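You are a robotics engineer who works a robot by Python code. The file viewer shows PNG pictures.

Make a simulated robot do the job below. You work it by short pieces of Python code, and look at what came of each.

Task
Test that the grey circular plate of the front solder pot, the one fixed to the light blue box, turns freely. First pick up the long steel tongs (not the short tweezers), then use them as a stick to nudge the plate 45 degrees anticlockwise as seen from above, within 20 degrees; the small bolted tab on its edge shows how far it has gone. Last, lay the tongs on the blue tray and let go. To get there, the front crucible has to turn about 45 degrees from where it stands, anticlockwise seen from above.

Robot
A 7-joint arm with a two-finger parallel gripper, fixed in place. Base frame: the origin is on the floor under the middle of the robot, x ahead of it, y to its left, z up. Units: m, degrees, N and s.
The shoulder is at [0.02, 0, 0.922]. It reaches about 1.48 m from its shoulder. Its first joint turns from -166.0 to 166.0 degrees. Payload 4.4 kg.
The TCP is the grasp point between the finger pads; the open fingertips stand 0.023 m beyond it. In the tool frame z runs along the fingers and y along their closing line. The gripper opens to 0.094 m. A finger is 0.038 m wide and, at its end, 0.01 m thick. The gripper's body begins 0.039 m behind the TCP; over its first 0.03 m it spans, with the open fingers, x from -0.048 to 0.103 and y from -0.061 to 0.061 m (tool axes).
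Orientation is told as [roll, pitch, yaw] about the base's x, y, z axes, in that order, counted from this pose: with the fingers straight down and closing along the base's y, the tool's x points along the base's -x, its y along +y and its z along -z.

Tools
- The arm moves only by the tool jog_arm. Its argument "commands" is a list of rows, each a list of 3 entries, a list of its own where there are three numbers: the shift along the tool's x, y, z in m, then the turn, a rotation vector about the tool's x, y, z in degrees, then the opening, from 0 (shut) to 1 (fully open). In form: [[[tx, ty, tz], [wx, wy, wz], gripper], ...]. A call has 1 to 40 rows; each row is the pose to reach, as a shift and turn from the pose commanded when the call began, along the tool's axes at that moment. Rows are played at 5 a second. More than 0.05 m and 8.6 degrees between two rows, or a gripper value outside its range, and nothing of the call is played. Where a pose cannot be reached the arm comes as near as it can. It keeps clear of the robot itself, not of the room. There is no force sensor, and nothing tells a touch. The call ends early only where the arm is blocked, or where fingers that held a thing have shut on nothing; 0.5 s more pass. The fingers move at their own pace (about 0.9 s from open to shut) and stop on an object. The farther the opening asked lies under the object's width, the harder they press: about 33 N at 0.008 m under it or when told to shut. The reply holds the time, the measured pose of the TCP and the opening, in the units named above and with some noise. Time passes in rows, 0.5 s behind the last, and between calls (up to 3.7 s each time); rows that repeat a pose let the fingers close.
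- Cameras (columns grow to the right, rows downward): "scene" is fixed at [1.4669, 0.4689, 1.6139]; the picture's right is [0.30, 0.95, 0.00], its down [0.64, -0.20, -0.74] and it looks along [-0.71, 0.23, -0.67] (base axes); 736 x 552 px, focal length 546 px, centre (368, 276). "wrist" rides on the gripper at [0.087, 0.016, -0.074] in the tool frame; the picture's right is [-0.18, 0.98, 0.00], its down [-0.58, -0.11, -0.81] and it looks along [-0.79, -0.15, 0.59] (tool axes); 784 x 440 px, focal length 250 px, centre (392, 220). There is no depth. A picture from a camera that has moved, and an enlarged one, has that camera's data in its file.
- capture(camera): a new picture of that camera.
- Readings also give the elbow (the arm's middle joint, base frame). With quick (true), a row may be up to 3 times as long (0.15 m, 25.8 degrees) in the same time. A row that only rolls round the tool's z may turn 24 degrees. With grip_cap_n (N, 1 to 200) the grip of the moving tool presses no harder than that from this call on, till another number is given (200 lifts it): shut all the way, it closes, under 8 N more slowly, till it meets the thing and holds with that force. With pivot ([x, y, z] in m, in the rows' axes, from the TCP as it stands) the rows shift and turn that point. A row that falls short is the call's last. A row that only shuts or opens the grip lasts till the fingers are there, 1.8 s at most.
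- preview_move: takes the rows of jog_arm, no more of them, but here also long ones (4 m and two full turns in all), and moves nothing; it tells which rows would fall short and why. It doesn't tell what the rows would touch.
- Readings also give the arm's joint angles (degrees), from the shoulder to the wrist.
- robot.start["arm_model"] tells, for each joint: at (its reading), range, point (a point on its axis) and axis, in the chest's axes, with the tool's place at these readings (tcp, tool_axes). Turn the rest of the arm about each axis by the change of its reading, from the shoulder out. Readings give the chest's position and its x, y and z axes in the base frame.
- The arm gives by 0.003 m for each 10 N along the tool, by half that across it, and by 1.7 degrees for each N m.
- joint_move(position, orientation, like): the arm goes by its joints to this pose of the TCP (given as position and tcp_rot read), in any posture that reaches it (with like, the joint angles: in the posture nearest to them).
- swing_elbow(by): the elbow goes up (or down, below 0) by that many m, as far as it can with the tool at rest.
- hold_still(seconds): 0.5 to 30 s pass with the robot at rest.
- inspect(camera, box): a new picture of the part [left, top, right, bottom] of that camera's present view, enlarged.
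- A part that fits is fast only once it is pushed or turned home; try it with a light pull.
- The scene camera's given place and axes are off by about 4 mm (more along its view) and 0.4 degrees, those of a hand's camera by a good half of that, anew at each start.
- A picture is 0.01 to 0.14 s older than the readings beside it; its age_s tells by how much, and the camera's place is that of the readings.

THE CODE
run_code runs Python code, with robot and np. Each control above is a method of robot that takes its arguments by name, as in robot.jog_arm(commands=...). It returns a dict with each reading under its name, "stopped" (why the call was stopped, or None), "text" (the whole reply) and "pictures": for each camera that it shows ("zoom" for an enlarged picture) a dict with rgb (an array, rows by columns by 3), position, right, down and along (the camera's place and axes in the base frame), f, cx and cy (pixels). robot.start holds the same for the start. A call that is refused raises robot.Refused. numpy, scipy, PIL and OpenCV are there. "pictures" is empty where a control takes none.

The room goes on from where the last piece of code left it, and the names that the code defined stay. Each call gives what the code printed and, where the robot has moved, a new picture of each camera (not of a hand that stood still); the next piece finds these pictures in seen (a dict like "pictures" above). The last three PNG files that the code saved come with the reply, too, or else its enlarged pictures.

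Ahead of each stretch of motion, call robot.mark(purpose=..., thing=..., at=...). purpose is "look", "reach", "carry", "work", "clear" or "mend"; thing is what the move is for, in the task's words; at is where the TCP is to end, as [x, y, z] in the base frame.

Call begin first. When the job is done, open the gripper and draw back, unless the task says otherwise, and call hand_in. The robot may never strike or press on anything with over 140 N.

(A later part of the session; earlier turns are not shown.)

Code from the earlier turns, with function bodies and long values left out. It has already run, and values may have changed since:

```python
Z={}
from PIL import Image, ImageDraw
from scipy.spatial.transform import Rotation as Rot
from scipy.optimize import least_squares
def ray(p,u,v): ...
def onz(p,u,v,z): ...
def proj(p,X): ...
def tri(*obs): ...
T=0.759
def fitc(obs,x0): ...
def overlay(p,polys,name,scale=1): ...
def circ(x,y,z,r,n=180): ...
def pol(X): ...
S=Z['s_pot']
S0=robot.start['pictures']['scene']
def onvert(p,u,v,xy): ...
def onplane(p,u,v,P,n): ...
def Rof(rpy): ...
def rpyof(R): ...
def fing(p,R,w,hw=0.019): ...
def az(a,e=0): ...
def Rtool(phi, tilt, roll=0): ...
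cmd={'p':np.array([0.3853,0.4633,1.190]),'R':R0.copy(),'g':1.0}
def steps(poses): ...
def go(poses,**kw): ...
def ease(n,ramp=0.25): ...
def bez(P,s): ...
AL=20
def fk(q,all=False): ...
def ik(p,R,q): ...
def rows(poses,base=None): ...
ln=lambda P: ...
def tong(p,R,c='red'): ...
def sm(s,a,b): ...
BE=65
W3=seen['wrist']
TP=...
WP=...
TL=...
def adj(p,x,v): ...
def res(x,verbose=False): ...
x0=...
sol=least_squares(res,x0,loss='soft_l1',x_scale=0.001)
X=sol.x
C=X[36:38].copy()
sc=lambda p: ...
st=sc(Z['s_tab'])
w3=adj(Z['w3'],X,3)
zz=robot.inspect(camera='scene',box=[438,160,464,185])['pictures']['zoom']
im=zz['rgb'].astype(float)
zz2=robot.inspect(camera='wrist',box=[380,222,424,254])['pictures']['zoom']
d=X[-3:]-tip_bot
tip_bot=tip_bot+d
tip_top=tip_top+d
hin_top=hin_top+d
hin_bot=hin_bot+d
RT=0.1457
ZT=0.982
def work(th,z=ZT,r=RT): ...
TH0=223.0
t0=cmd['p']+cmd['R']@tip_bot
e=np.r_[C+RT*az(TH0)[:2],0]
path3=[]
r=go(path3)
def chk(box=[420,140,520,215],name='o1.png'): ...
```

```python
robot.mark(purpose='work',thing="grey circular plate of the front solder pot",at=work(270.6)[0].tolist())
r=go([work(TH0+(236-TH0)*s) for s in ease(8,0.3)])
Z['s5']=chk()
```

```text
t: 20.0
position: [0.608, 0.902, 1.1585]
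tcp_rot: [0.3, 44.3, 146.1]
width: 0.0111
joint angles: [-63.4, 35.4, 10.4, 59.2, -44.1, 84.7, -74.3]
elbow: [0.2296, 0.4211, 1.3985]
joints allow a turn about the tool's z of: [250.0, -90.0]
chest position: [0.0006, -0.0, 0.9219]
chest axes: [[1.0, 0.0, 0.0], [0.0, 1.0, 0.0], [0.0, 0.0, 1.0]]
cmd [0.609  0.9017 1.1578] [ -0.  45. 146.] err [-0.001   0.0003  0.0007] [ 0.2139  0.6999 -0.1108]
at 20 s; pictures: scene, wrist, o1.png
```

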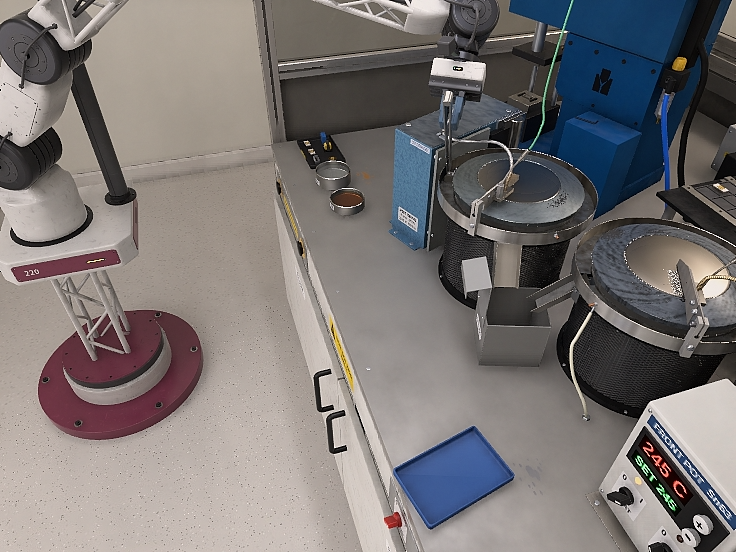

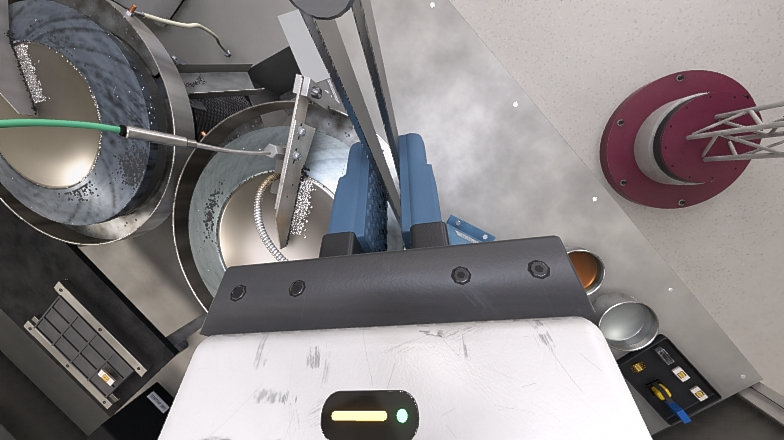

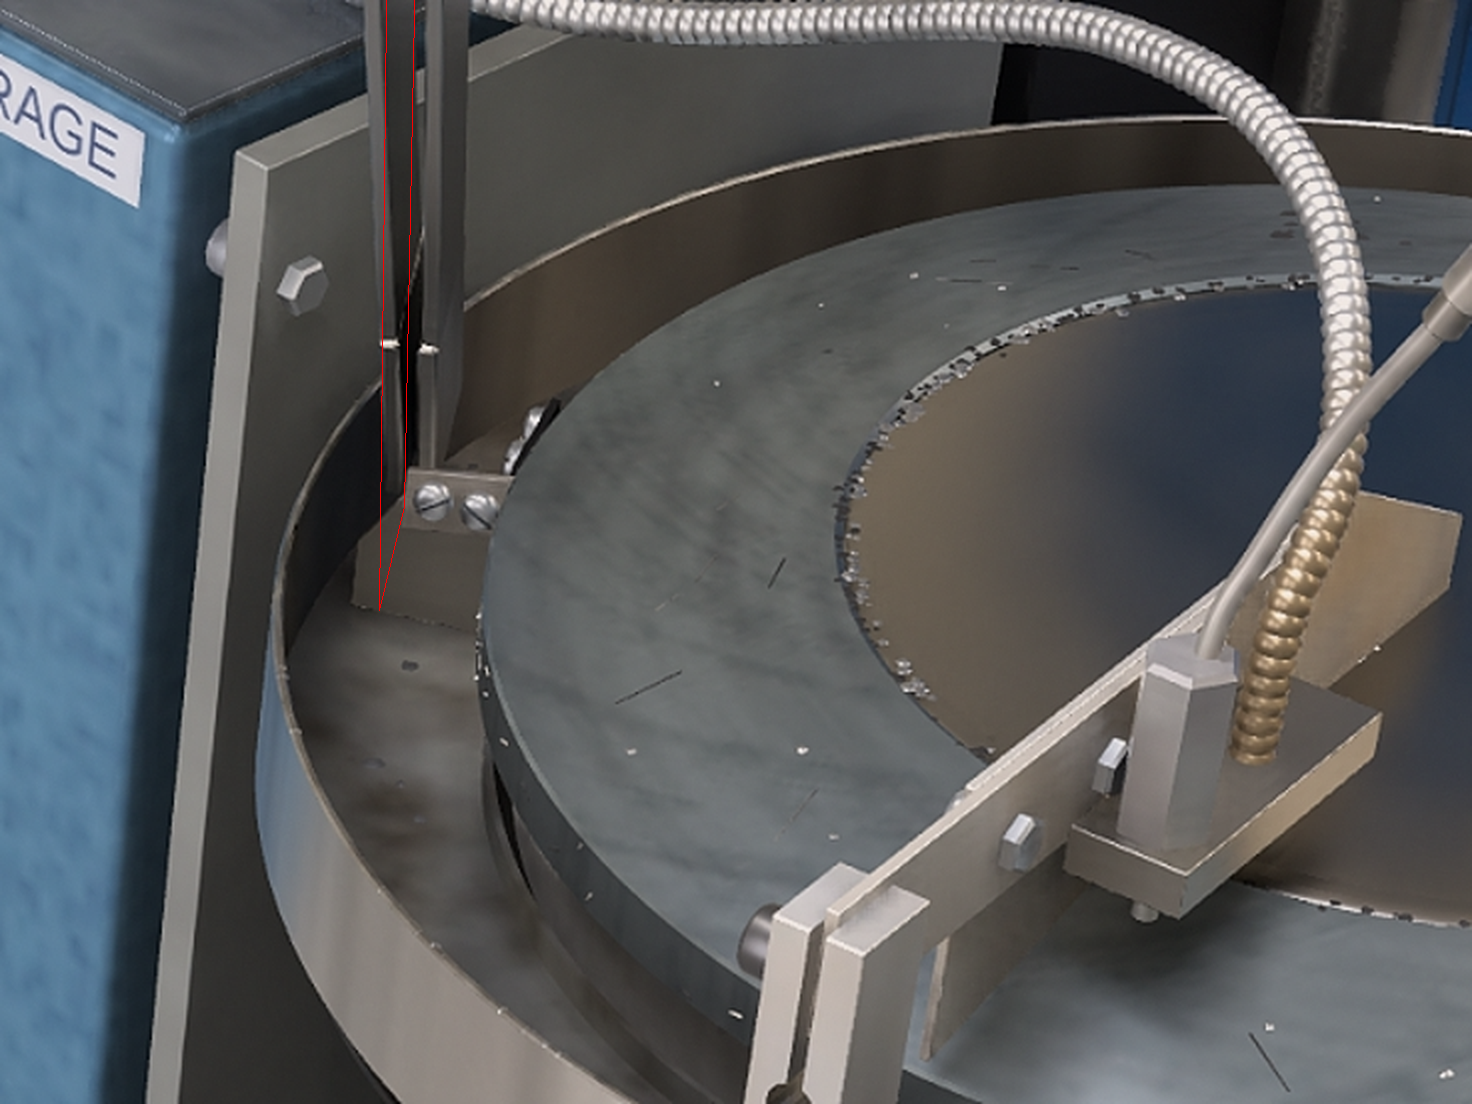

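```python
W5=seen['wrist']; r5=r
Z['s5b']=robot.inspect(camera='scene',box=[400,55,500,190])['pictures']['zoom']
Z['w5']=robot.inspect(camera='wrist',box=[250,0,470,260])['pictures']['zoom']
a=np.hstack([W3['rgb'][0:260,260:460],W5['rgb'][0:260,260:460]])
Image.fromarray(a).resize((1600,1040),Image.LANCZOS).save('o1.png')
p5,R5=np.array(r5['position']),Rof(r5['tcp_rot'])
overlay(sc(Z['s5b']),tong(p5,R5),'o2.png',2)
overlay(sc(Z['s3b']),tong(*TP[3]),'o3.png',2)
print(Z['w5']['position'],Z['w5']['along'],W5['along'])
```

```text
[0.6091 0.8836 1.2703] [-0.0465  0.206  -0.9775] [-0.0465  0.206  -0.9775]
at 20 s; pictures: o1.png, o2.png, o3.png
```

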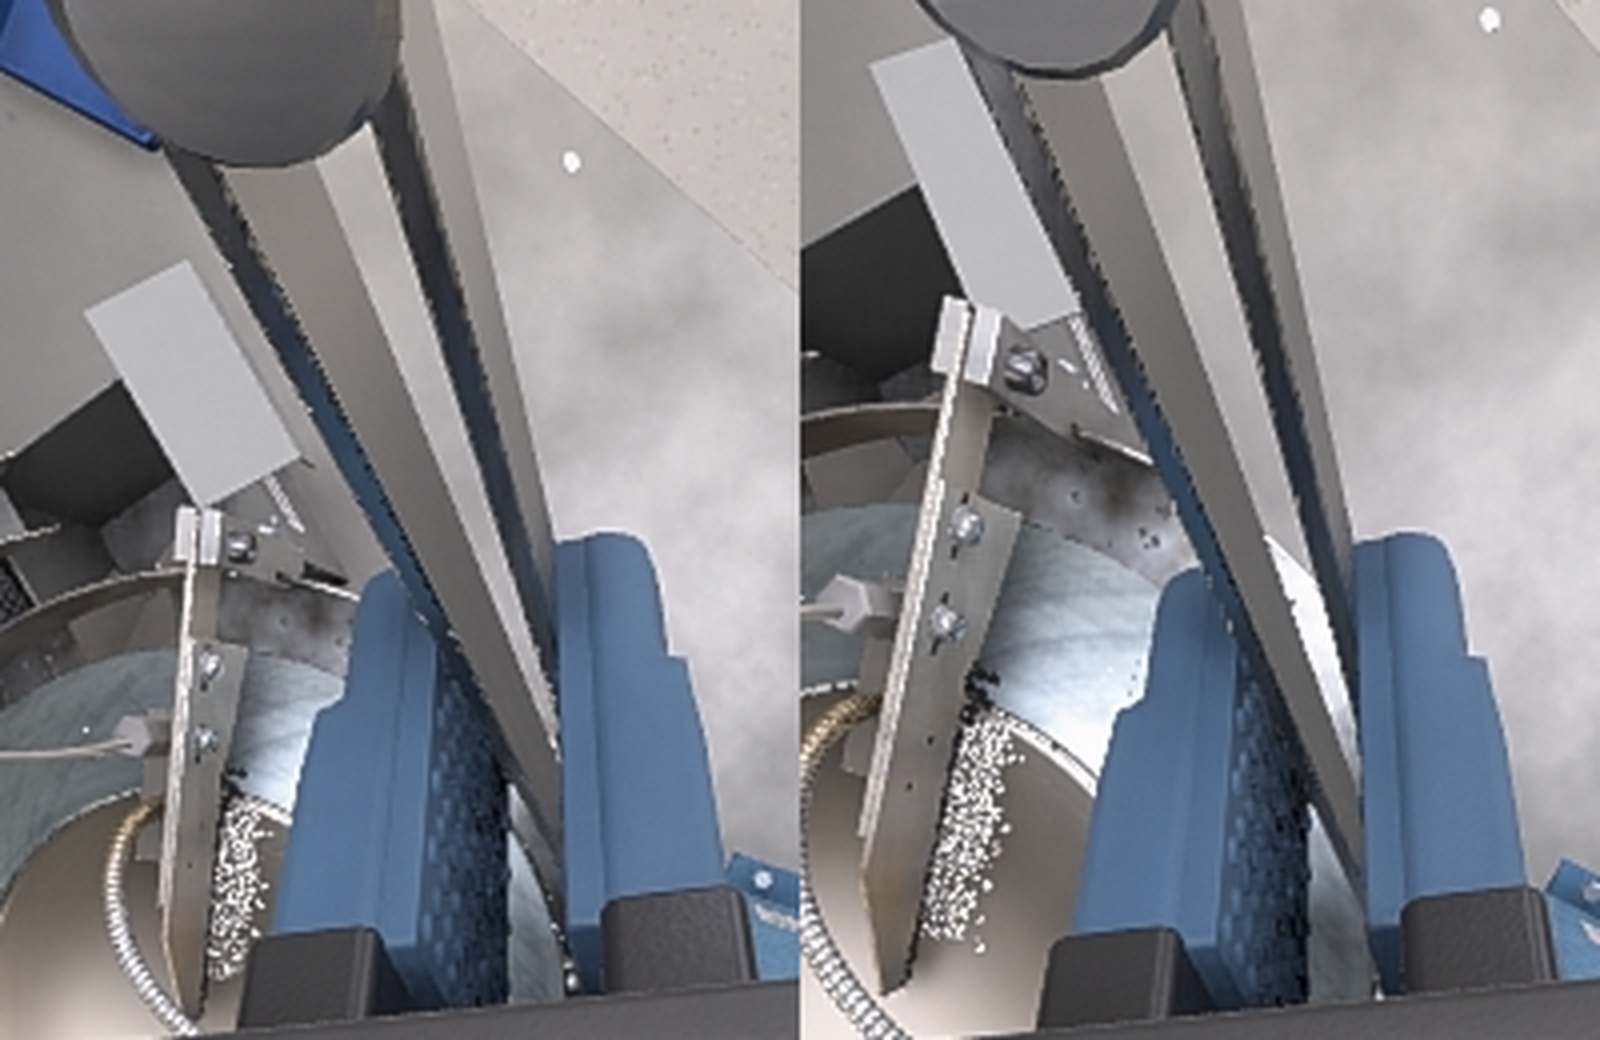

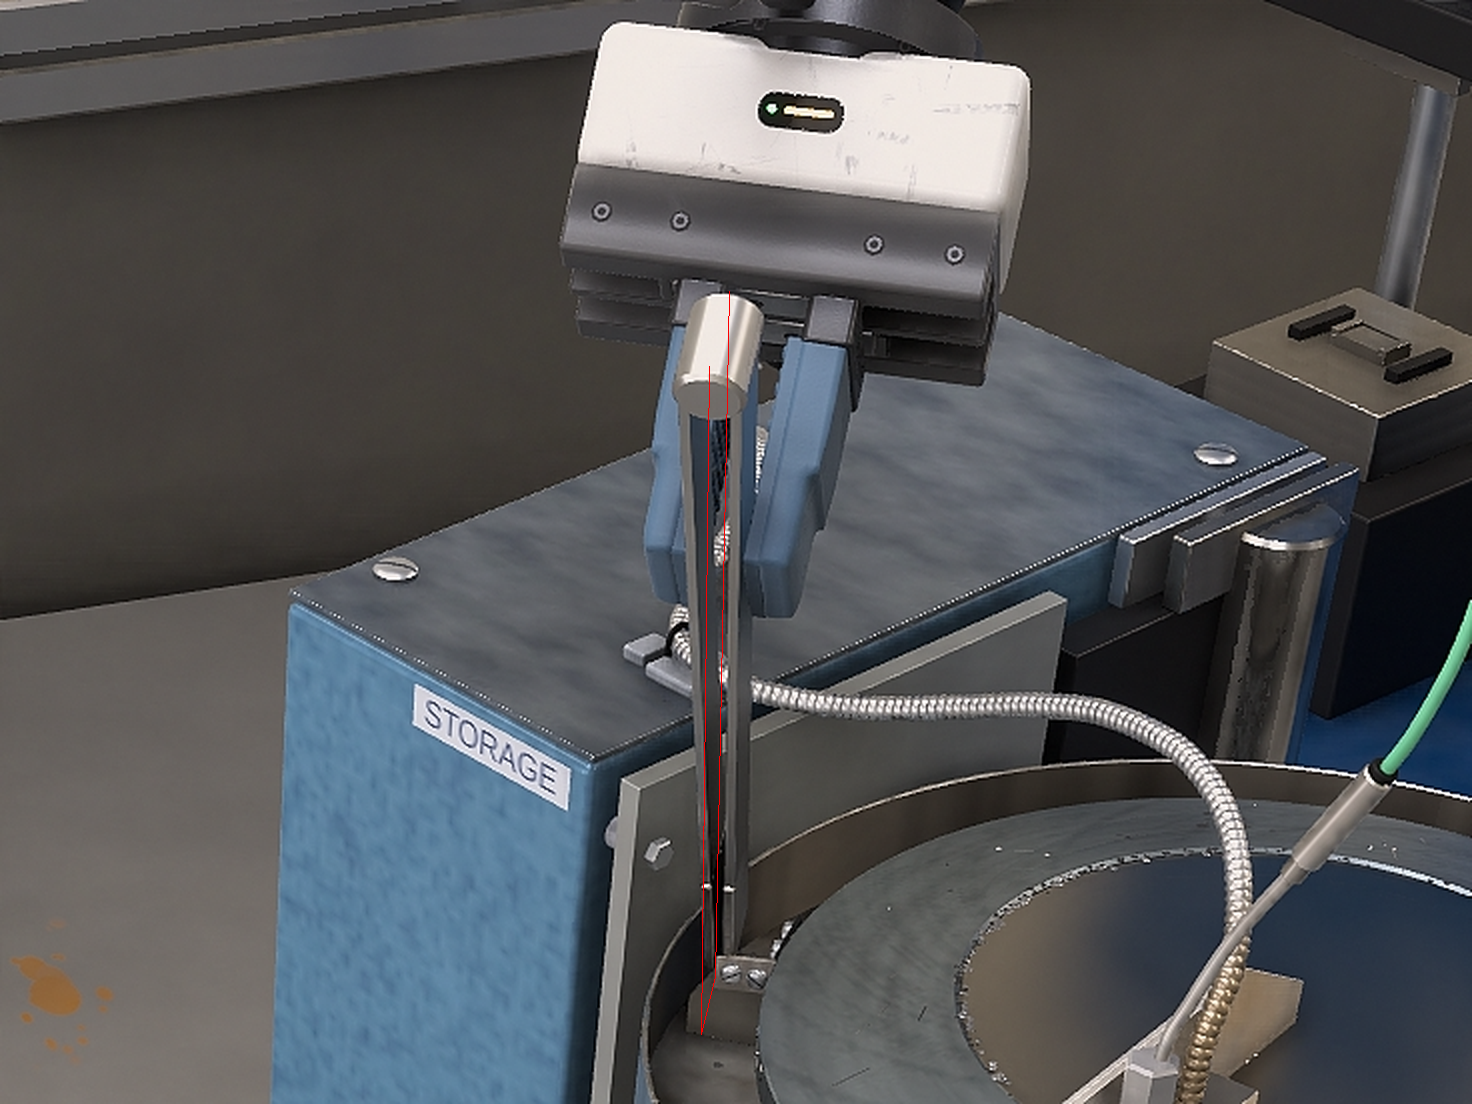

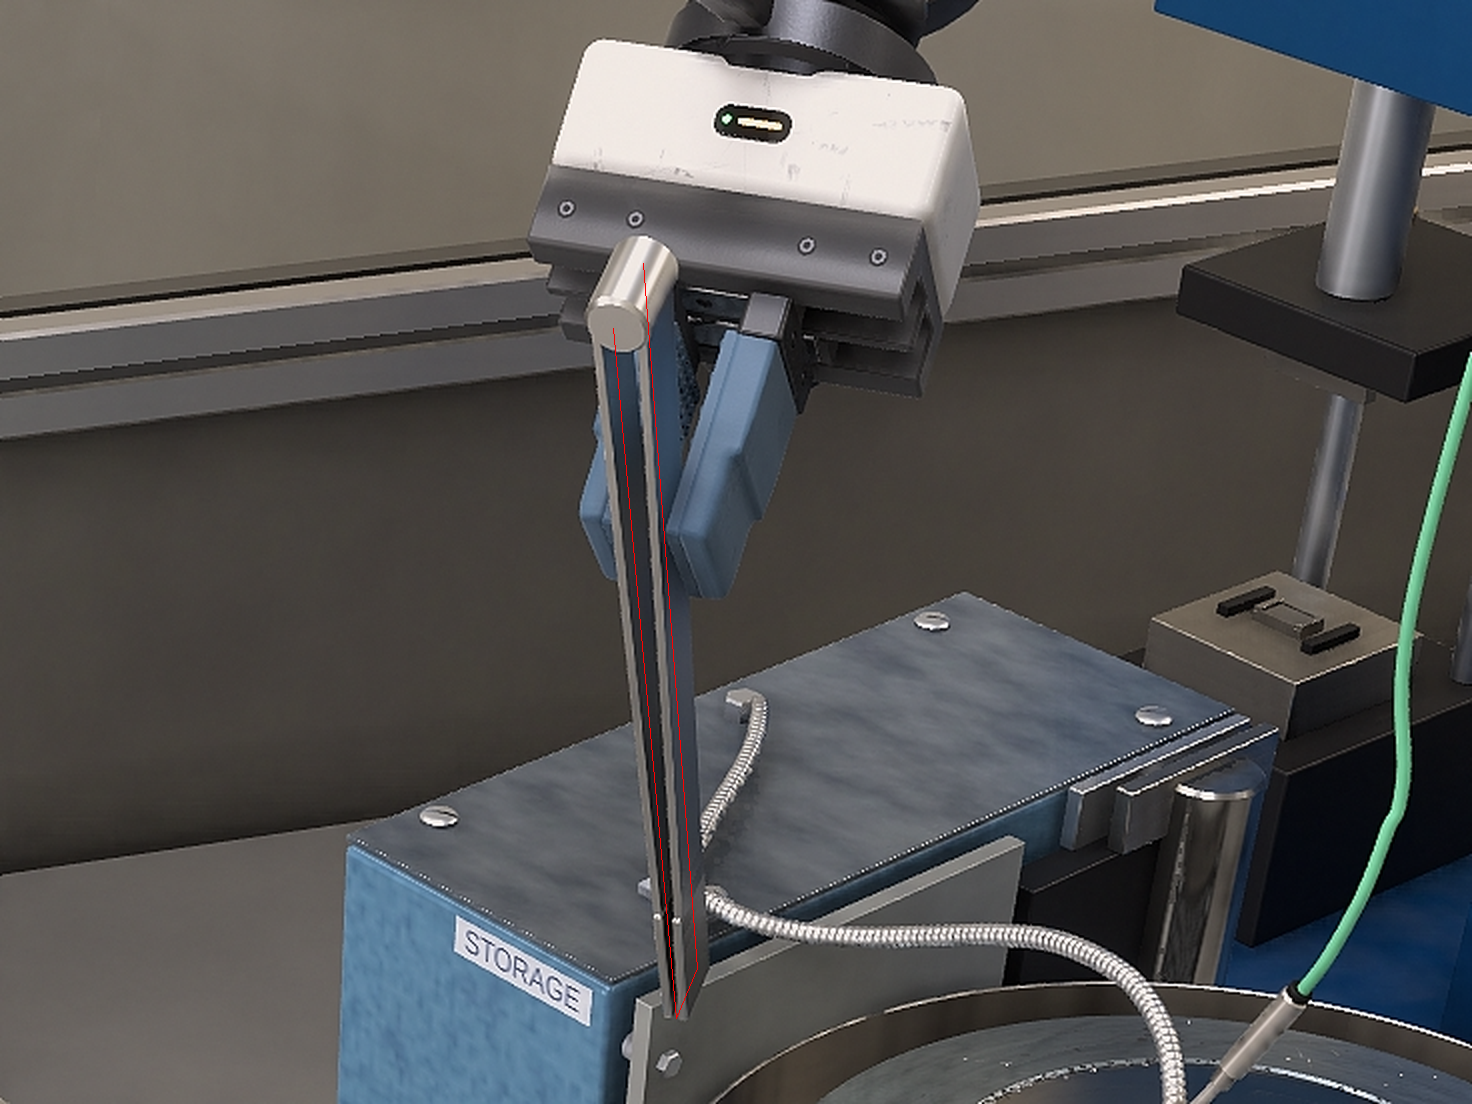

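```python
ax=(tip_bot-hin_bot);ax/=np.linalg.norm(ax)
jm=tip_bot-ax*0.0435; he=hin_top+ax*0.0075
piv=np.array([0.01,0,0.018])
def mv(P,y): return (P-piv)@Rot.from_euler('y',y[0],degrees=True).as_matrix().T+piv+np.array([y[1],0,y[2]])
W5a=adj(W3,X,3)
def rr(y):
    out=[]
    for P,(p0_,uv0),(p1_,uv1),sg in [(hin_bot,(Z['s3b'],(308.5,165)),(Z['s5b'],(355.5,199.5)),1.5),(jm,(Z['s3'],(187,178)),(Z['s5'],(204,173)),2.0)]:
        e0=(proj(sc(p0_),TP[3][0]+TP[3][1]@P)-uv0)*p1_['f']/p0_['f']; e1=proj(sc(p1_),p5+R5@mv(P,y))-uv1
        out+=list((e1-e0)/sg)
    e0=proj(W5a,TP[3][0]+TP[3][1]@he)-(260+265/4,165/4); e1=proj(W5a,TP[3][0]+TP[3][1]@mv(he,y))-(260+260/4,78/4)
    out+=[(e1-e0)[1]/2.0, y[1]/0.001,y[2]/0.002]
    return out
s=least_squares(rr,[-8,0,0],x_scale=[1,.001,.001]);Y=s.x;print(Y,s.fun)
print(pol(p5+R5@mv(tip_bot,Y)),pol(p5+R5@mv(jm,Y)))
old=dict(tip_bot=tip_bot,tip_top=tip_top,hin_top=hin_top,hin_bot=hin_bot,jm=jm)
tip_bot,tip_top,hin_top,hin_bot,jm=[mv(old[k],Y) for k in ['tip_bot','tip_top','hin_top','hin_bot','jm']]
print(tip_bot,tip_top,hin_top,hin_bot)
Sa=sc(S)
b2=onz(Sa,203,396,T); print('grey plate corner',b2,pol(b2),onvert(sc(Z['s5']),134,84,b2))
b1=onz(Sa,192,388,T); print('box corner',b1,pol(b1),onvert(sc(Z['s5']),92,55,b1))
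overlay(sc(Z['s5b']),tong(p5,R5),'o2.png',2)
zz=robot.inspect(camera='scene',box=[385,205,465,265])['pictures']['zoom'];Image.fromarray(zz['rgb']).save('o3.png')
```

```text
[-5.9463 -0.0004 -0.0011] [-1.2599 -0.1549 -0.6232 -0.0748 -0.0298 -0.3951 -0.5485]
(0.148, 227.7, 0.9918) (0.1466, 236.6, 1.0287)
[-0.1644 -0.0013  0.0725] [-0.1688 -0.0013  0.055 ] [ 0.0786 -0.0001 -0.008 ] [ 0.0835 -0.0001  0.0114]
grey plate corner [0.5295 0.924  0.759 ] (0.1759, 225.6, 0.759) [0.5295 0.924  1.0352]
box corner [0.5134 0.9178 0.759 ] (0.1916, 223.5, 0.759) [0.5133 0.9176 1.037 ]
at 20 s; pictures: o2.png, o3.png
```

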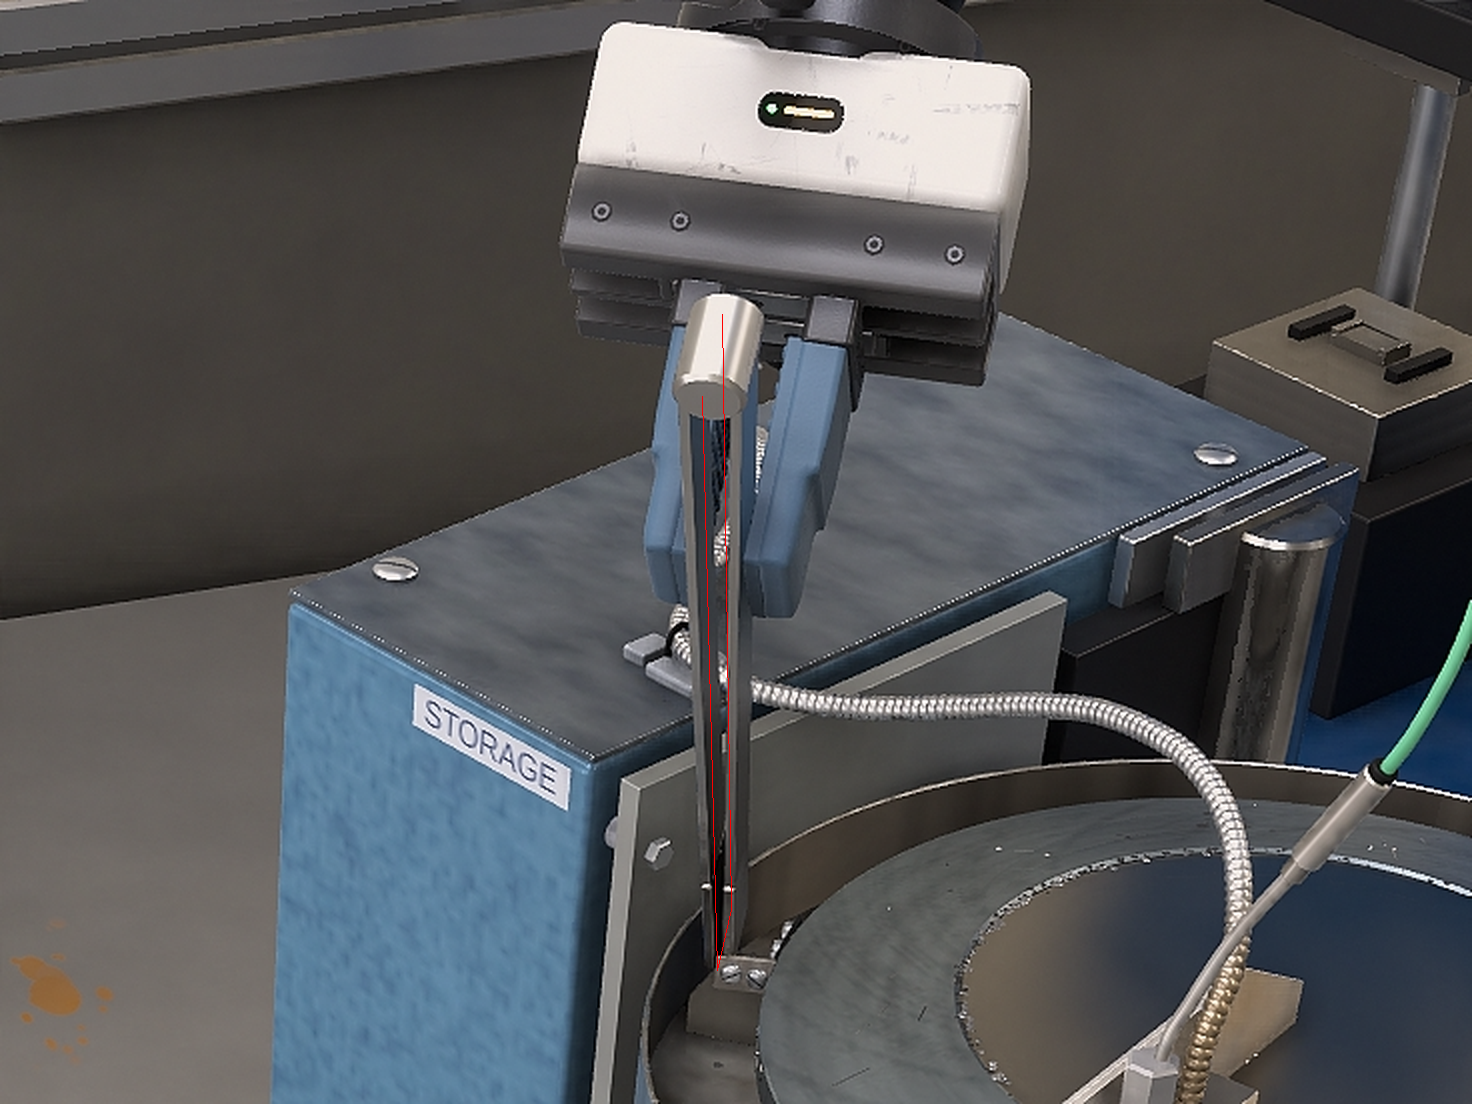

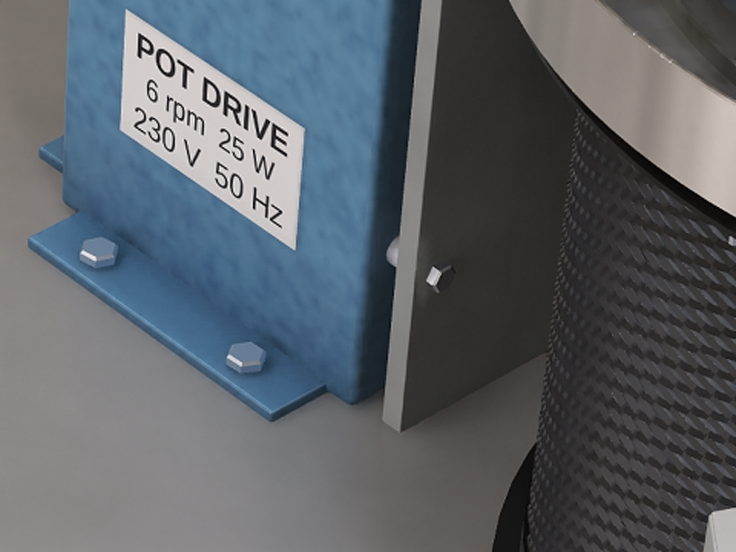

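```python
ax=(tip_bot-hin_bot);ax/=np.linalg.norm(ax); AL2=np.degrees(np.arctan2(ax[2],-ax[0]));print(AL2)
wv=(tip_top-tip_bot)
SP=np.array([tip_bot-ax*l+wv*w+np.array([0,s*(0.0035+0.015*l),0]) for l in np.arange(0,0.12,0.001) for w in np.linspace(0,1,19) for s in(-1,1)])
def d2box(r,z,r0,r1,z0,z1):
    dr=np.maximum(r0-r,r-r1);dz=np.maximum(z0-z,z-z1)
    return np.where((dr<0)&(dz<0),np.maximum(dr,dz),np.hypot(np.maximum(dr,0),np.maximum(dz,0)))
def d3box(Q,lo,hi):
    d=np.maximum(np.array(lo)-Q,Q-np.array(hi)); return np.where((d<0).all(1),d.max(1),np.linalg.norm(np.maximum(d,0),axis=1))
def clear(p,R,tab=229.7):
    P=p+SP@R.T; rr_=np.hypot(*(P[:,:2]-C).T); z=P[:,2]
    Q=np.stack([(P-b2)@az(20),(P-b2)@az(110),z],1)
    D=P-np.r_[C,0]; U=np.stack([D@az(tab),D@az(tab+90),z],1)
    return {k:round(1000*float(v.min()),1) for k,v in dict(ring=d2box(rr_,z,0.1577,0.1595,0.9,0.9993),plate=d2box(rr_,z,0,0.1325,0.9,1.0038),screw=d2box(rr_,z,0,0.138,0.992,0.998),side=d3box(Q,[-0.15,0,0],[0,0.3,1.037]),tab=d3box(U,[0.132,-0.002,0.975],[0.147,0.001,1.0005])).items()}
def work2(th,ph,r=0.1465,z=0.988,be=51):
    R=Rtool(ph,AL2-be); return (np.r_[C+r*az(th)[:2],z]-R@tip_bot,R,0.0)
q5=np.array(r5['joint angles'])
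for th,ph in [(225,70),(225,76),(225,82),(235,80),(250,85),(272,98)]:
  for be in (47,51):
    w=work2(th,ph,be=be);print(th,ph,be,clear(*w[:2]),w[0],ik(w[0],w[1],q5).round(0))
```

```text
13.829291681901129
225 70 47 {'ring': 0.3, 'plate': 0.6, 'screw': -1.2, 'side': 6.1, 'tab': 5.4} [0.5141 0.8545 1.1386] [-61.  34.  12.  59.  -5. 108.  -9.]
225 70 51 {'ring': 1.1, 'plate': -0.2, 'screw': -1.9, 'side': 6.1, 'tab': 5.4} [0.5178 0.8646 1.1451] [-61.  37.  11.  56.  -6. 113.  -9.]
225 76 47 {'ring': 0.4, 'plate': 0.9, 'screw': -1.2, 'side': 8.9, 'tab': 4.9} [0.5239 0.8513 1.1386] [-61.  34.  12.  59.  -9. 107. -15.]
225 76 51 {'ring': 1.2, 'plate': 0.2, 'screw': -1.9, 'side': 8.9, 'tab': 4.9} [0.5265 0.8618 1.1451] [-61.  37.  11.  56. -10. 112. -16.]
225 82 47 {'ring': 0.4, 'plate': 1.4, 'screw': -1.2, 'side': 11.6, 'tab': 4.3} [0.5339 0.8492 1.1386] [-61.  34.  11.  59. -12. 106. -21.]
225 82 51 {'ring': 1.4, 'plate': 0.8, 'screw': -1.7, 'side': 11.6, 'tab': 4.3} [0.5354 0.8599 1.1451] [-61.  37.  10.  56. -13. 111. -22.]
235 80 47 {'ring': 0.3, 'plate': 0.6, 'screw': -1.2, 'side': 33.1, 'tab': 2.8} [0.5501 0.8334 1.1386] [-60.  34.  12.  60. -11. 106. -21.]
235 80 51 {'ring': 1.1, 'plate': -0.2, 'screw': -1.9, 'side': 33.1, 'tab': 2.4} [0.552  0.844  1.1451] [-60.  36.  11.  57. -13. 111. -21.]
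250 85 47 {'ring': 0.3, 'plate': 0.3, 'screw': -1.2, 'side': 69.9, 'tab': 39.5} [0.5925 0.8145 1.1386] [-57.  34.  11.  60. -15. 104. -27.]
250 85 51 {'ring': 1.2, 'plate': -0.5, 'screw': -1.9, 'side': 69.9, 'tab': 39.1} [0.5934 0.8252 1.1451] [-58.  36.  10.  57. -17. 109. -28.]
272 98 47 {'ring': 0.4, 'plate': 0.5, 'screw': -1.2, 'side': 123.1, 'tab': 90.5} [0.6699 0.8061 1.1386] [-55.  37.  10.  56. -22. 101. -43.]
272 98 51 {'ring': 1.4, 'plate': -0.3, 'screw': -1.9, 'side': 122.9, 'tab': 90.1} [0.6684 0.8167 1.1451] [-56.  39.   9.  54. -25. 105. -43.]
at 20 s; pictures: none, as the robot has not moved
```

```python
BE2=48.5;PH2=78;TH2=224.8;RT2=0.146;ZT2=0.990
t0=cmd['p']+cmd['R']@tip_bot; e=np.r_[C+RT2*az(TH2)[:2],0]
path6=[]
for s in ease(17,0.25):
    k=sm(s,0.05,1.0)*0.5+0.5*np.clip((s-0.08)/0.92,0,1)
    R=Rtool(146+(PH2-146)*k,-45+(AL2-BE2+45)*k); t=bez([t0,t0+[0,0,0.03],e+[0,0,1.02],e+[0,0,1.006]],s)
    path6.append((t-R@tip_bot,R,0.0)); print(pol(t),clear(*path6[-1][:2]))
print(steps(path6),clear(*work2(TH2,PH2,RT2,ZT2,BE2)[:2]))
rest=[work2(TH2+(274-TH2)*s,PH2+(104-PH2)*s,RT2,ZT2,BE2) for s in np.linspace(0,1,10)]
print(robot.preview_move(commands=rows(path6+rest))['text'])
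```

```text
(0.1468, 228.8, 0.9915) {'ring': 4.9, 'plate': 10.0, 'screw': 4.8, 'side': 18.0, 'tab': -1.4}
(0.1468, 228.8, 0.9947) {'ring': 6.0, 'plate': 10.1, 'screw': 5.1, 'side': 18.0, 'tab': -1.4}
(0.1468, 228.7, 0.999) {'ring': 7.2, 'plate': 10.5, 'screw': 5.4, 'side': 18.2, 'tab': 0.2}
(0.1467, 228.5, 1.0035) {'ring': 8.5, 'plate': 10.7, 'screw': 7.6, 'side': 18.8, 'tab': 3.2}
(0.1467, 228.2, 1.0073) {'ring': 11.0, 'plate': 11.2, 'screw': 10.7, 'side': 19.6, 'tab': 7.0}
(0.1466, 227.9, 1.0104) {'ring': 13.5, 'plate': 12.5, 'screw': 13.4, 'side': 20.5, 'tab': 10.1}
(0.1465, 227.5, 1.0126) {'ring': 15.4, 'plate': 13.8, 'screw': 15.5, 'side': 21.5, 'tab': 12.4}
(0.1464, 227.0, 1.0142) {'ring': 16.9, 'plate': 14.8, 'screw': 16.9, 'side': 22.7, 'tab': 14.1}
(0.1463, 226.6, 1.015) {'ring': 17.7, 'plate': 15.4, 'screw': 17.7, 'side': 23.8, 'tab': 15.1}
(0.1462, 226.2, 1.0151) {'ring': 18.0, 'plate': 15.6, 'screw': 17.9, 'side': 22.3, 'tab': 15.5}
(0.1461, 225.8, 1.0147) {'ring': 17.7, 'plate': 15.4, 'screw': 17.5, 'side': 20.0, 'tab': 15.3}
(0.1461, 225.4, 1.0137) {'ring': 16.9, 'plate': 14.8, 'screw': 16.6, 'side': 17.5, 'tab': 14.6}
(0.146, 225.1, 1.0121) {'ring': 15.8, 'plate': 13.9, 'screw': 15.2, 'side': 15.0, 'tab': 13.4}
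(0.146, 224.9, 1.01) {'ring': 14.3, 'plate': 12.6, 'screw': 13.4, 'side': 12.7, 'tab': 12.0}
(0.146, 224.8, 1.008) {'ring': 13.0, 'plate': 11.3, 'screw': 11.7, 'side': 11.0, 'tab': 10.5}
(0.146, 224.8, 1.0065) {'ring': 12.1, 'plate': 10.3, 'screw': 10.5, 'side': 10.2, 'tab': 9.6}
(0.146, 224.8, 1.006) {'ring': 11.8, 'plate': 9.9, 'screw': 10.1, 'side': 9.9, 'tab': 9.2}
(17, np.float64(0.009990441172171691), np.float64(6.558496973392466)) {'ring': 2.2, 'plate': 0.3, 'screw': -0.7, 'side': 9.7, 'tab': 4.9}
every row is in reach
at 20 s; pictures: scene, wrist
```

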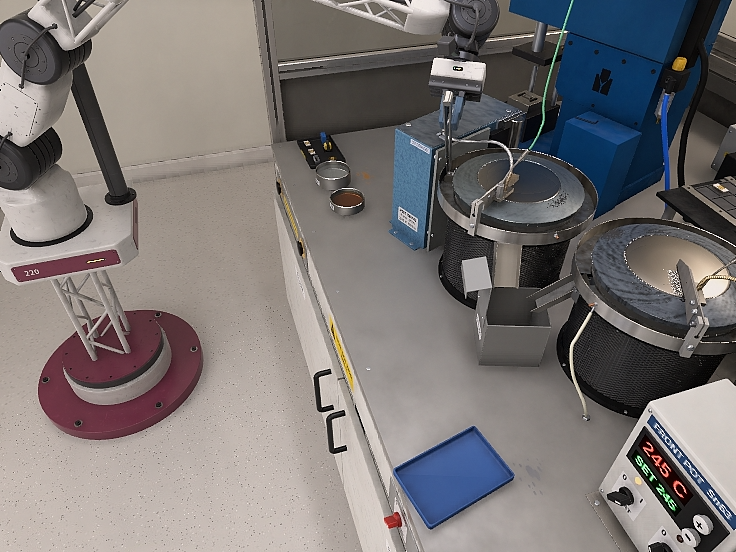

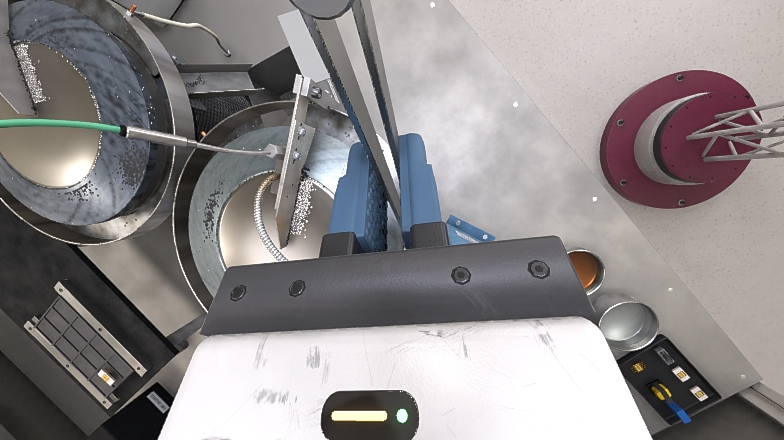

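```python
robot.mark(purpose='mend',thing="long steel tongs behind the plate's bolted tab",at=work2(TH2,PH2,RT2,ZT2,BE2)[0].tolist())
r=go(path6); r6=r
Z['s6']=chk([410,135,490,195])
Z['s6b']=chk([350,50,500,190],'o2.png')
```

```text
t: 23.7
position: [0.5273, 0.8555, 1.1602]
tcp_rot: [-0.2, 34.7, 78.0]
width: 0.0111
joint angles: [-61.1, 35.4, 10.4, 57.2, -10.4, 110.2, -17.7]
elbow: [0.2485, 0.4118, 1.3996]
joints allow a turn about the tool's z of: [190.0, -150.0]
chest position: [0.0006, -0.0, 0.9219]
chest axes: [[1.0, 0.0, 0.0], [0.0, 1.0, 0.0], [0.0, 0.0, 1.0]]
cmd [0.528  0.8551 1.1591] [ 0.     34.6707 78.    ] err [-0.0007  0.0004  0.0011] [-0.0628 -0.1548  0.1138]
at 24 s; pictures: scene, wrist, o1.png, o2.png
```

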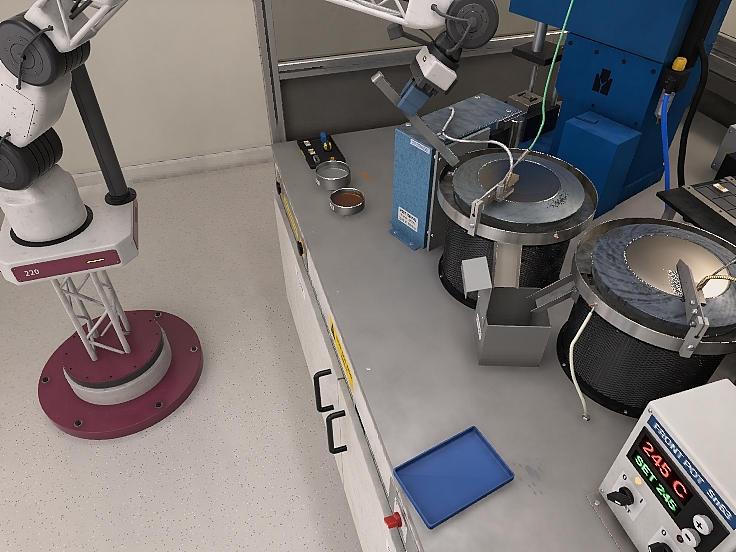

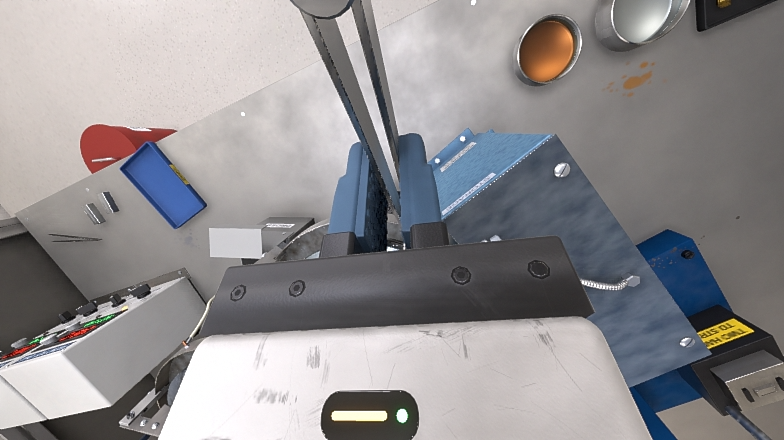

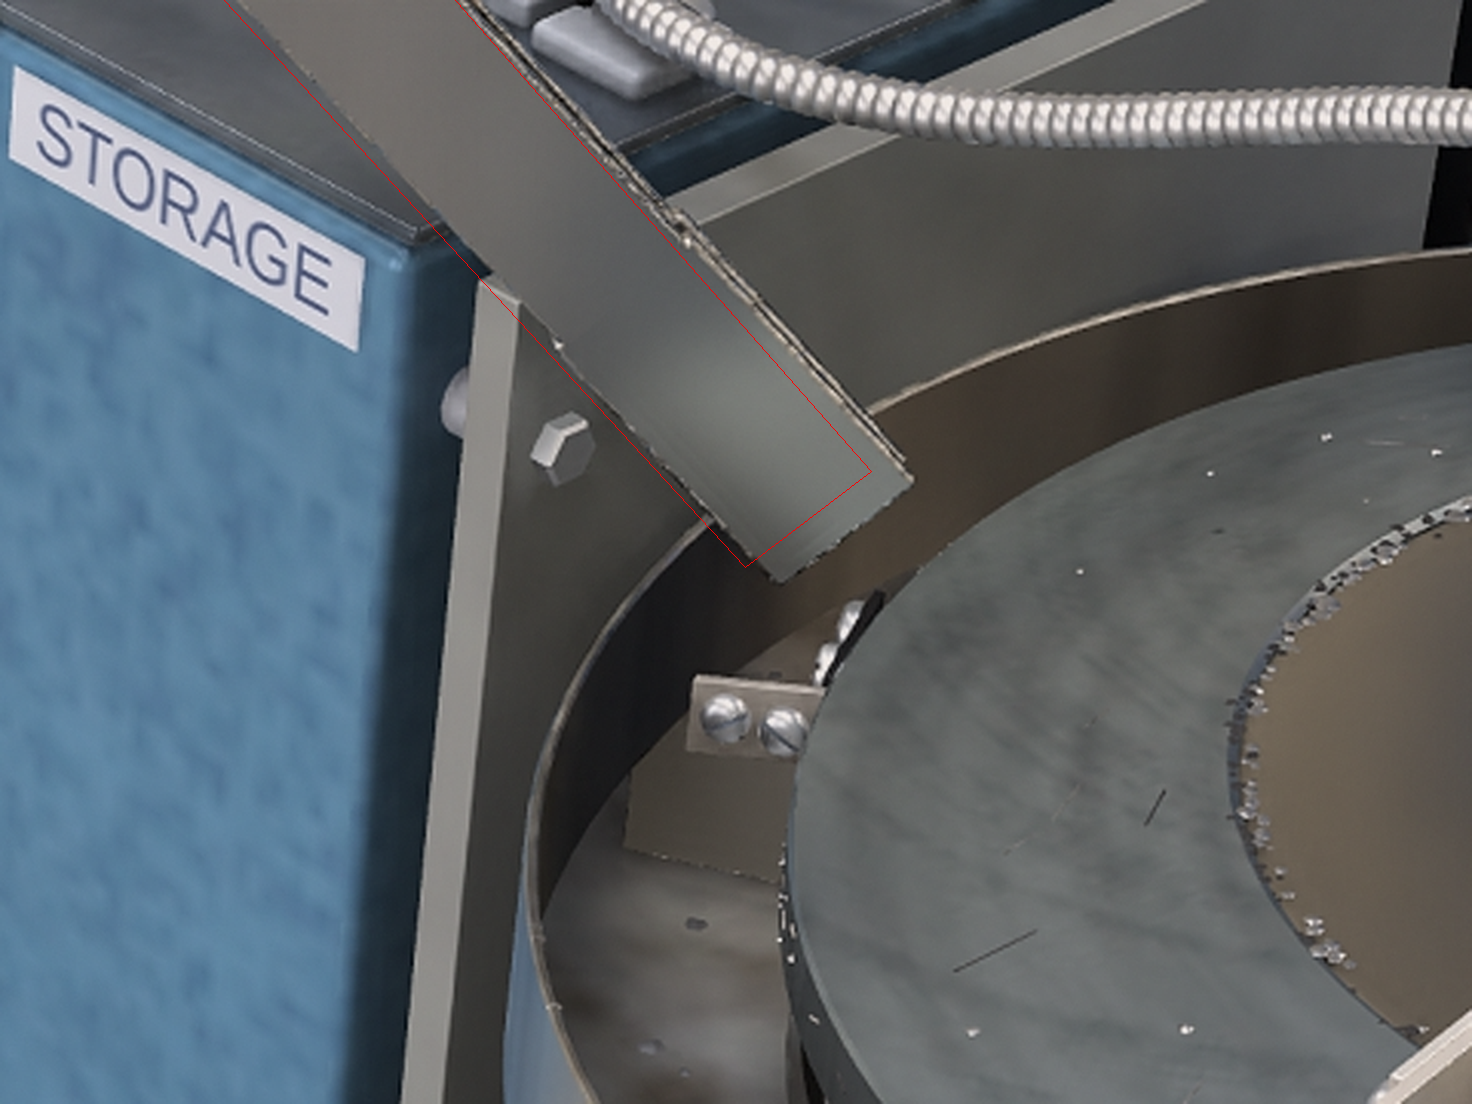

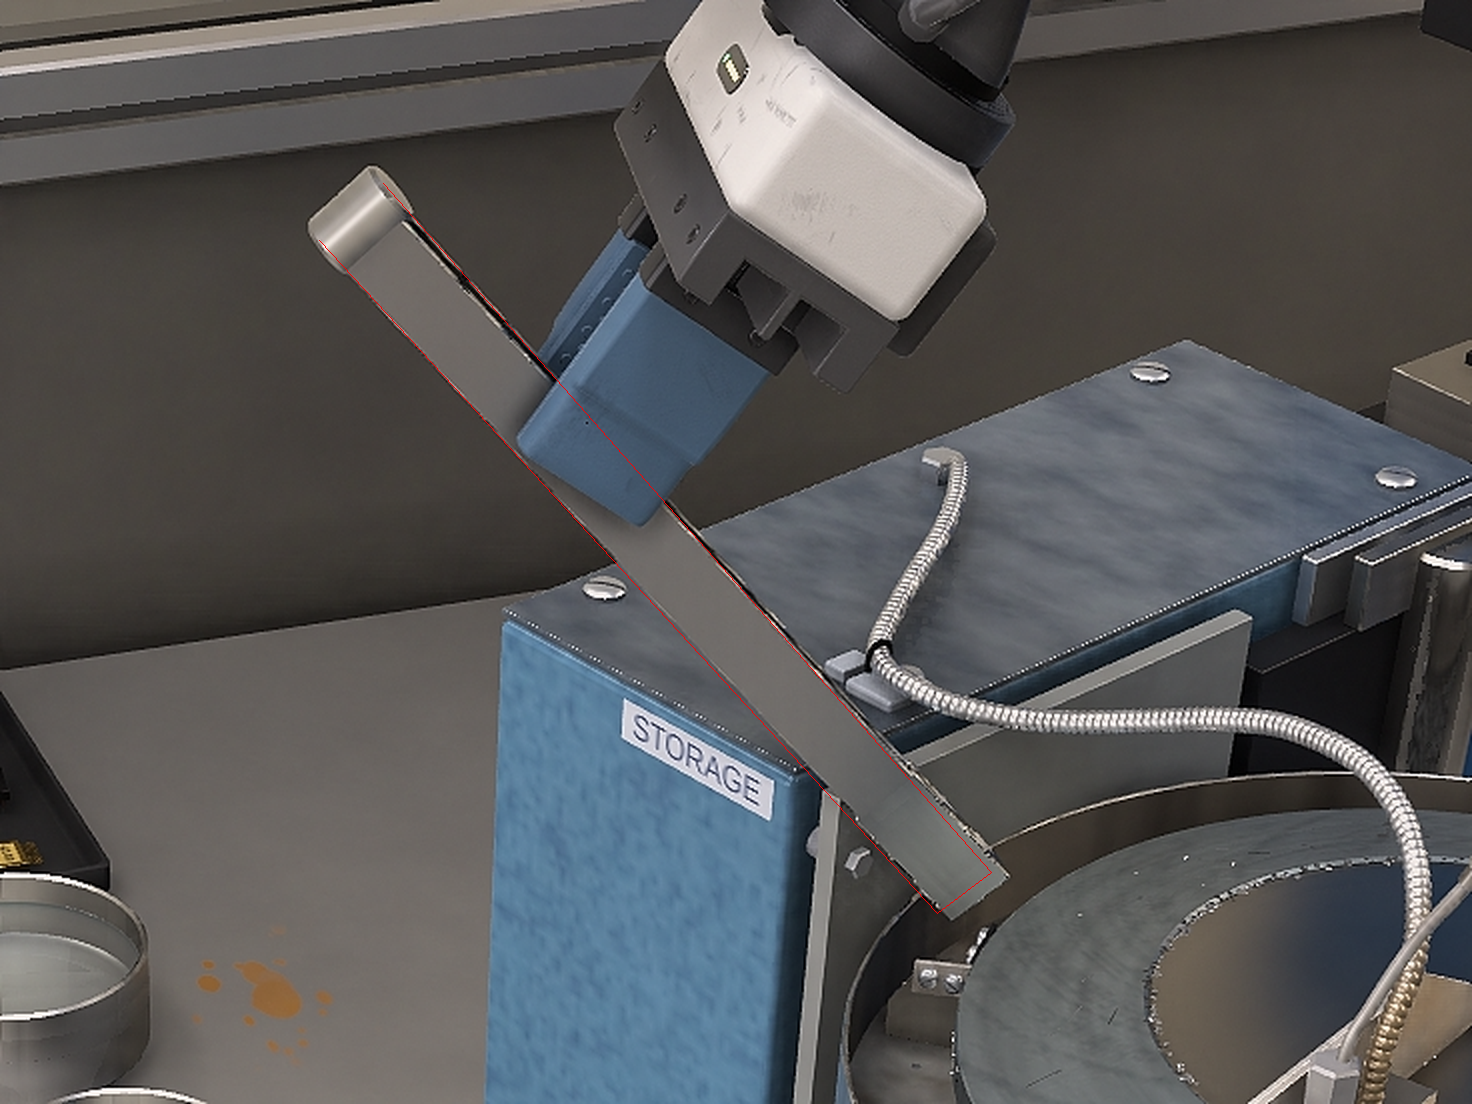

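```python
W6=seen['wrist']
p6,R6=cmd['p'],cmd['R']
f=lambda u,v:R6.T@(onplane(sc(Z['s6']),u,v,p6+R6[:,1]*(-0.0045),R6[:,1])-p6)
nb,nt=f(781/2,584/2),f(914/2,482/2);print(nb,tip_bot,nt,tip_top,np.linalg.norm(nb-nt))
nb[1]=nt[1]=-0.001;tip_bot,tip_top=nb,nt
ax=(tip_bot-hin_bot);ax/=np.linalg.norm(ax); AL2=np.degrees(np.arctan2(ax[2],-ax[0]));print(AL2)
wv=(tip_top-tip_bot)
SP=np.array([tip_bot-ax*l+wv*w+np.array([0,s*(0.0035+0.015*l),0]) for l in np.arange(0,0.12,0.001) for w in np.linspace(0,1,19) for s in(-1,1)])
BE2=AL2+34.6707
print(pol(p6+R6@tip_bot))
for r_,z_ in [(0.146,0.99),(0.147,0.99),(0.147,0.9905),(0.1475,0.991)]:
    print(r_,z_,clear(*work2(TH2,PH2,r_,z_,BE2)[:2]),clear(*work2(227.5,PH2,r_,z_,BE2)[:2]))
```

```text
[-0.1668 -0.0045  0.0697] [-0.1644 -0.0013  0.0725] [-0.1713 -0.0045  0.0513] [-0.1688 -0.0013  0.055 ] 0.01895262614468088
13.109330962183044
(0.1432, 223.9, 1.0069)
0.146 0.99 {'ring': 2.1, 'plate': -0.2, 'screw': -0.5, 'side': 9.8, 'tab': 4.9} {'ring': 2.0, 'plate': -0.4, 'screw': -0.6, 'side': 15.7, 'tab': -0.7}
0.147 0.99 {'ring': 1.3, 'plate': 0.8, 'screw': -0.2, 'side': 9.2, 'tab': 5.4} {'ring': 1.3, 'plate': 0.6, 'screw': -0.2, 'side': 15.2, 'tab': -0.3}
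0.147 0.9905 {'ring': 1.6, 'plate': 0.8, 'screw': 0.2, 'side': 9.2, 'tab': 5.4} {'ring': 1.5, 'plate': 0.6, 'screw': 0.2, 'side': 15.2, 'tab': -0.3}
0.1475 0.991 {'ring': 1.5, 'plate': 1.3, 'screw': 0.8, 'side': 9.0, 'tab': 5.7} {'ring': 1.5, 'plate': 1.1, 'screw': 0.7, 'side': 14.9, 'tab': -0.1}
at 24 s; pictures: none, as the robot has not moved
```

```python
RT2=0.1472;ZT2=0.9905
r0_,th0_,z0_=pol(p6+R6@tip_bot)
path7=[work2(th0_+(225.3-th0_)*s,PH2,r0_+(RT2-r0_)*sm(s,0,0.7),z0_+(ZT2-z0_)*s,BE2) for s in ease(5,0.3)]
path7+=[work2(225.3+(235-225.3)*s,PH2+2*s,RT2,ZT2,BE2) for s in ease(7,0.2)]
for p,R,g in path7: print(clear(p,R))
robot.mark(purpose='work',thing="grey circular plate of the front solder pot",at=work2(275,102,RT2,ZT2,BE2)[0].tolist())
r=go(path7); r7=r
Z['s7']=chk([410,145,490,205])
Z['s7b']=chk([350,60,500,200],'o2.png')
```

```text
{'ring': 13.1, 'plate': 7.4, 'screw': 7.7, 'side': 9.8, 'tab': 10.0}
{'ring': 9.1, 'plate': 5.9, 'screw': 5.9, 'side': 9.4, 'tab': 7.7}
{'ring': 5.3, 'plate': 4.3, 'screw': 4.3, 'side': 9.2, 'tab': 5.8}
{'ring': 2.7, 'plate': 1.6, 'screw': 1.6, 'side': 9.9, 'tab': 4.9}
{'ring': 1.4, 'plate': 1.0, 'screw': 0.2, 'side': 10.2, 'tab': 4.5}
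{'ring': 1.4, 'plate': 0.9, 'screw': 0.2, 'side': 12.2, 'tab': 2.6}
{'ring': 1.4, 'plate': 0.8, 'screw': 0.2, 'side': 15.8, 'tab': -0.6}
{'ring': 1.3, 'plate': 0.7, 'screw': 0.2, 'side': 19.5, 'tab': -1.5}
{'ring': 1.3, 'plate': 0.6, 'screw': 0.2, 'side': 23.2, 'tab': -0.6}
{'ring': 1.3, 'plate': 0.5, 'screw': 0.2, 'side': 27.0, 'tab': -1.4}
{'ring': 1.3, 'plate': 0.4, 'screw': 0.2, 'side': 30.8, 'tab': 1.5}
{'ring': 1.3, 'plate': 0.4, 'screw': 0.2, 'side': 32.9, 'tab': 3.4}
t: 26.5
position: [0.5475, 0.8349, 1.1426]
tcp_rot: [2.5, 33.8, 82.9]
width: 0.0121
joint angles: [-59.5, 34.1, 11.5, 59.3, -10.9, 107.3, -22.9]
elbow: [0.2588, 0.4011, 1.4012]
joints allow a turn about the tool's z of: [190.0, -150.0]
chest position: [0.0005, -0.0, 0.9219]
chest axes: [[1.0, 0.0, 0.0001], [0.0, 1.0, 0.0], [-0.0001, 0.0, 1.0]]
cmd [0.5501 0.8332 1.1427] [-0.     34.6707 80.    ] err [-0.0026  0.0017 -0.0001] [1.1682 1.9145 1.4931]
at 27 s; pictures: scene, wrist, o1.png, o2.png
```

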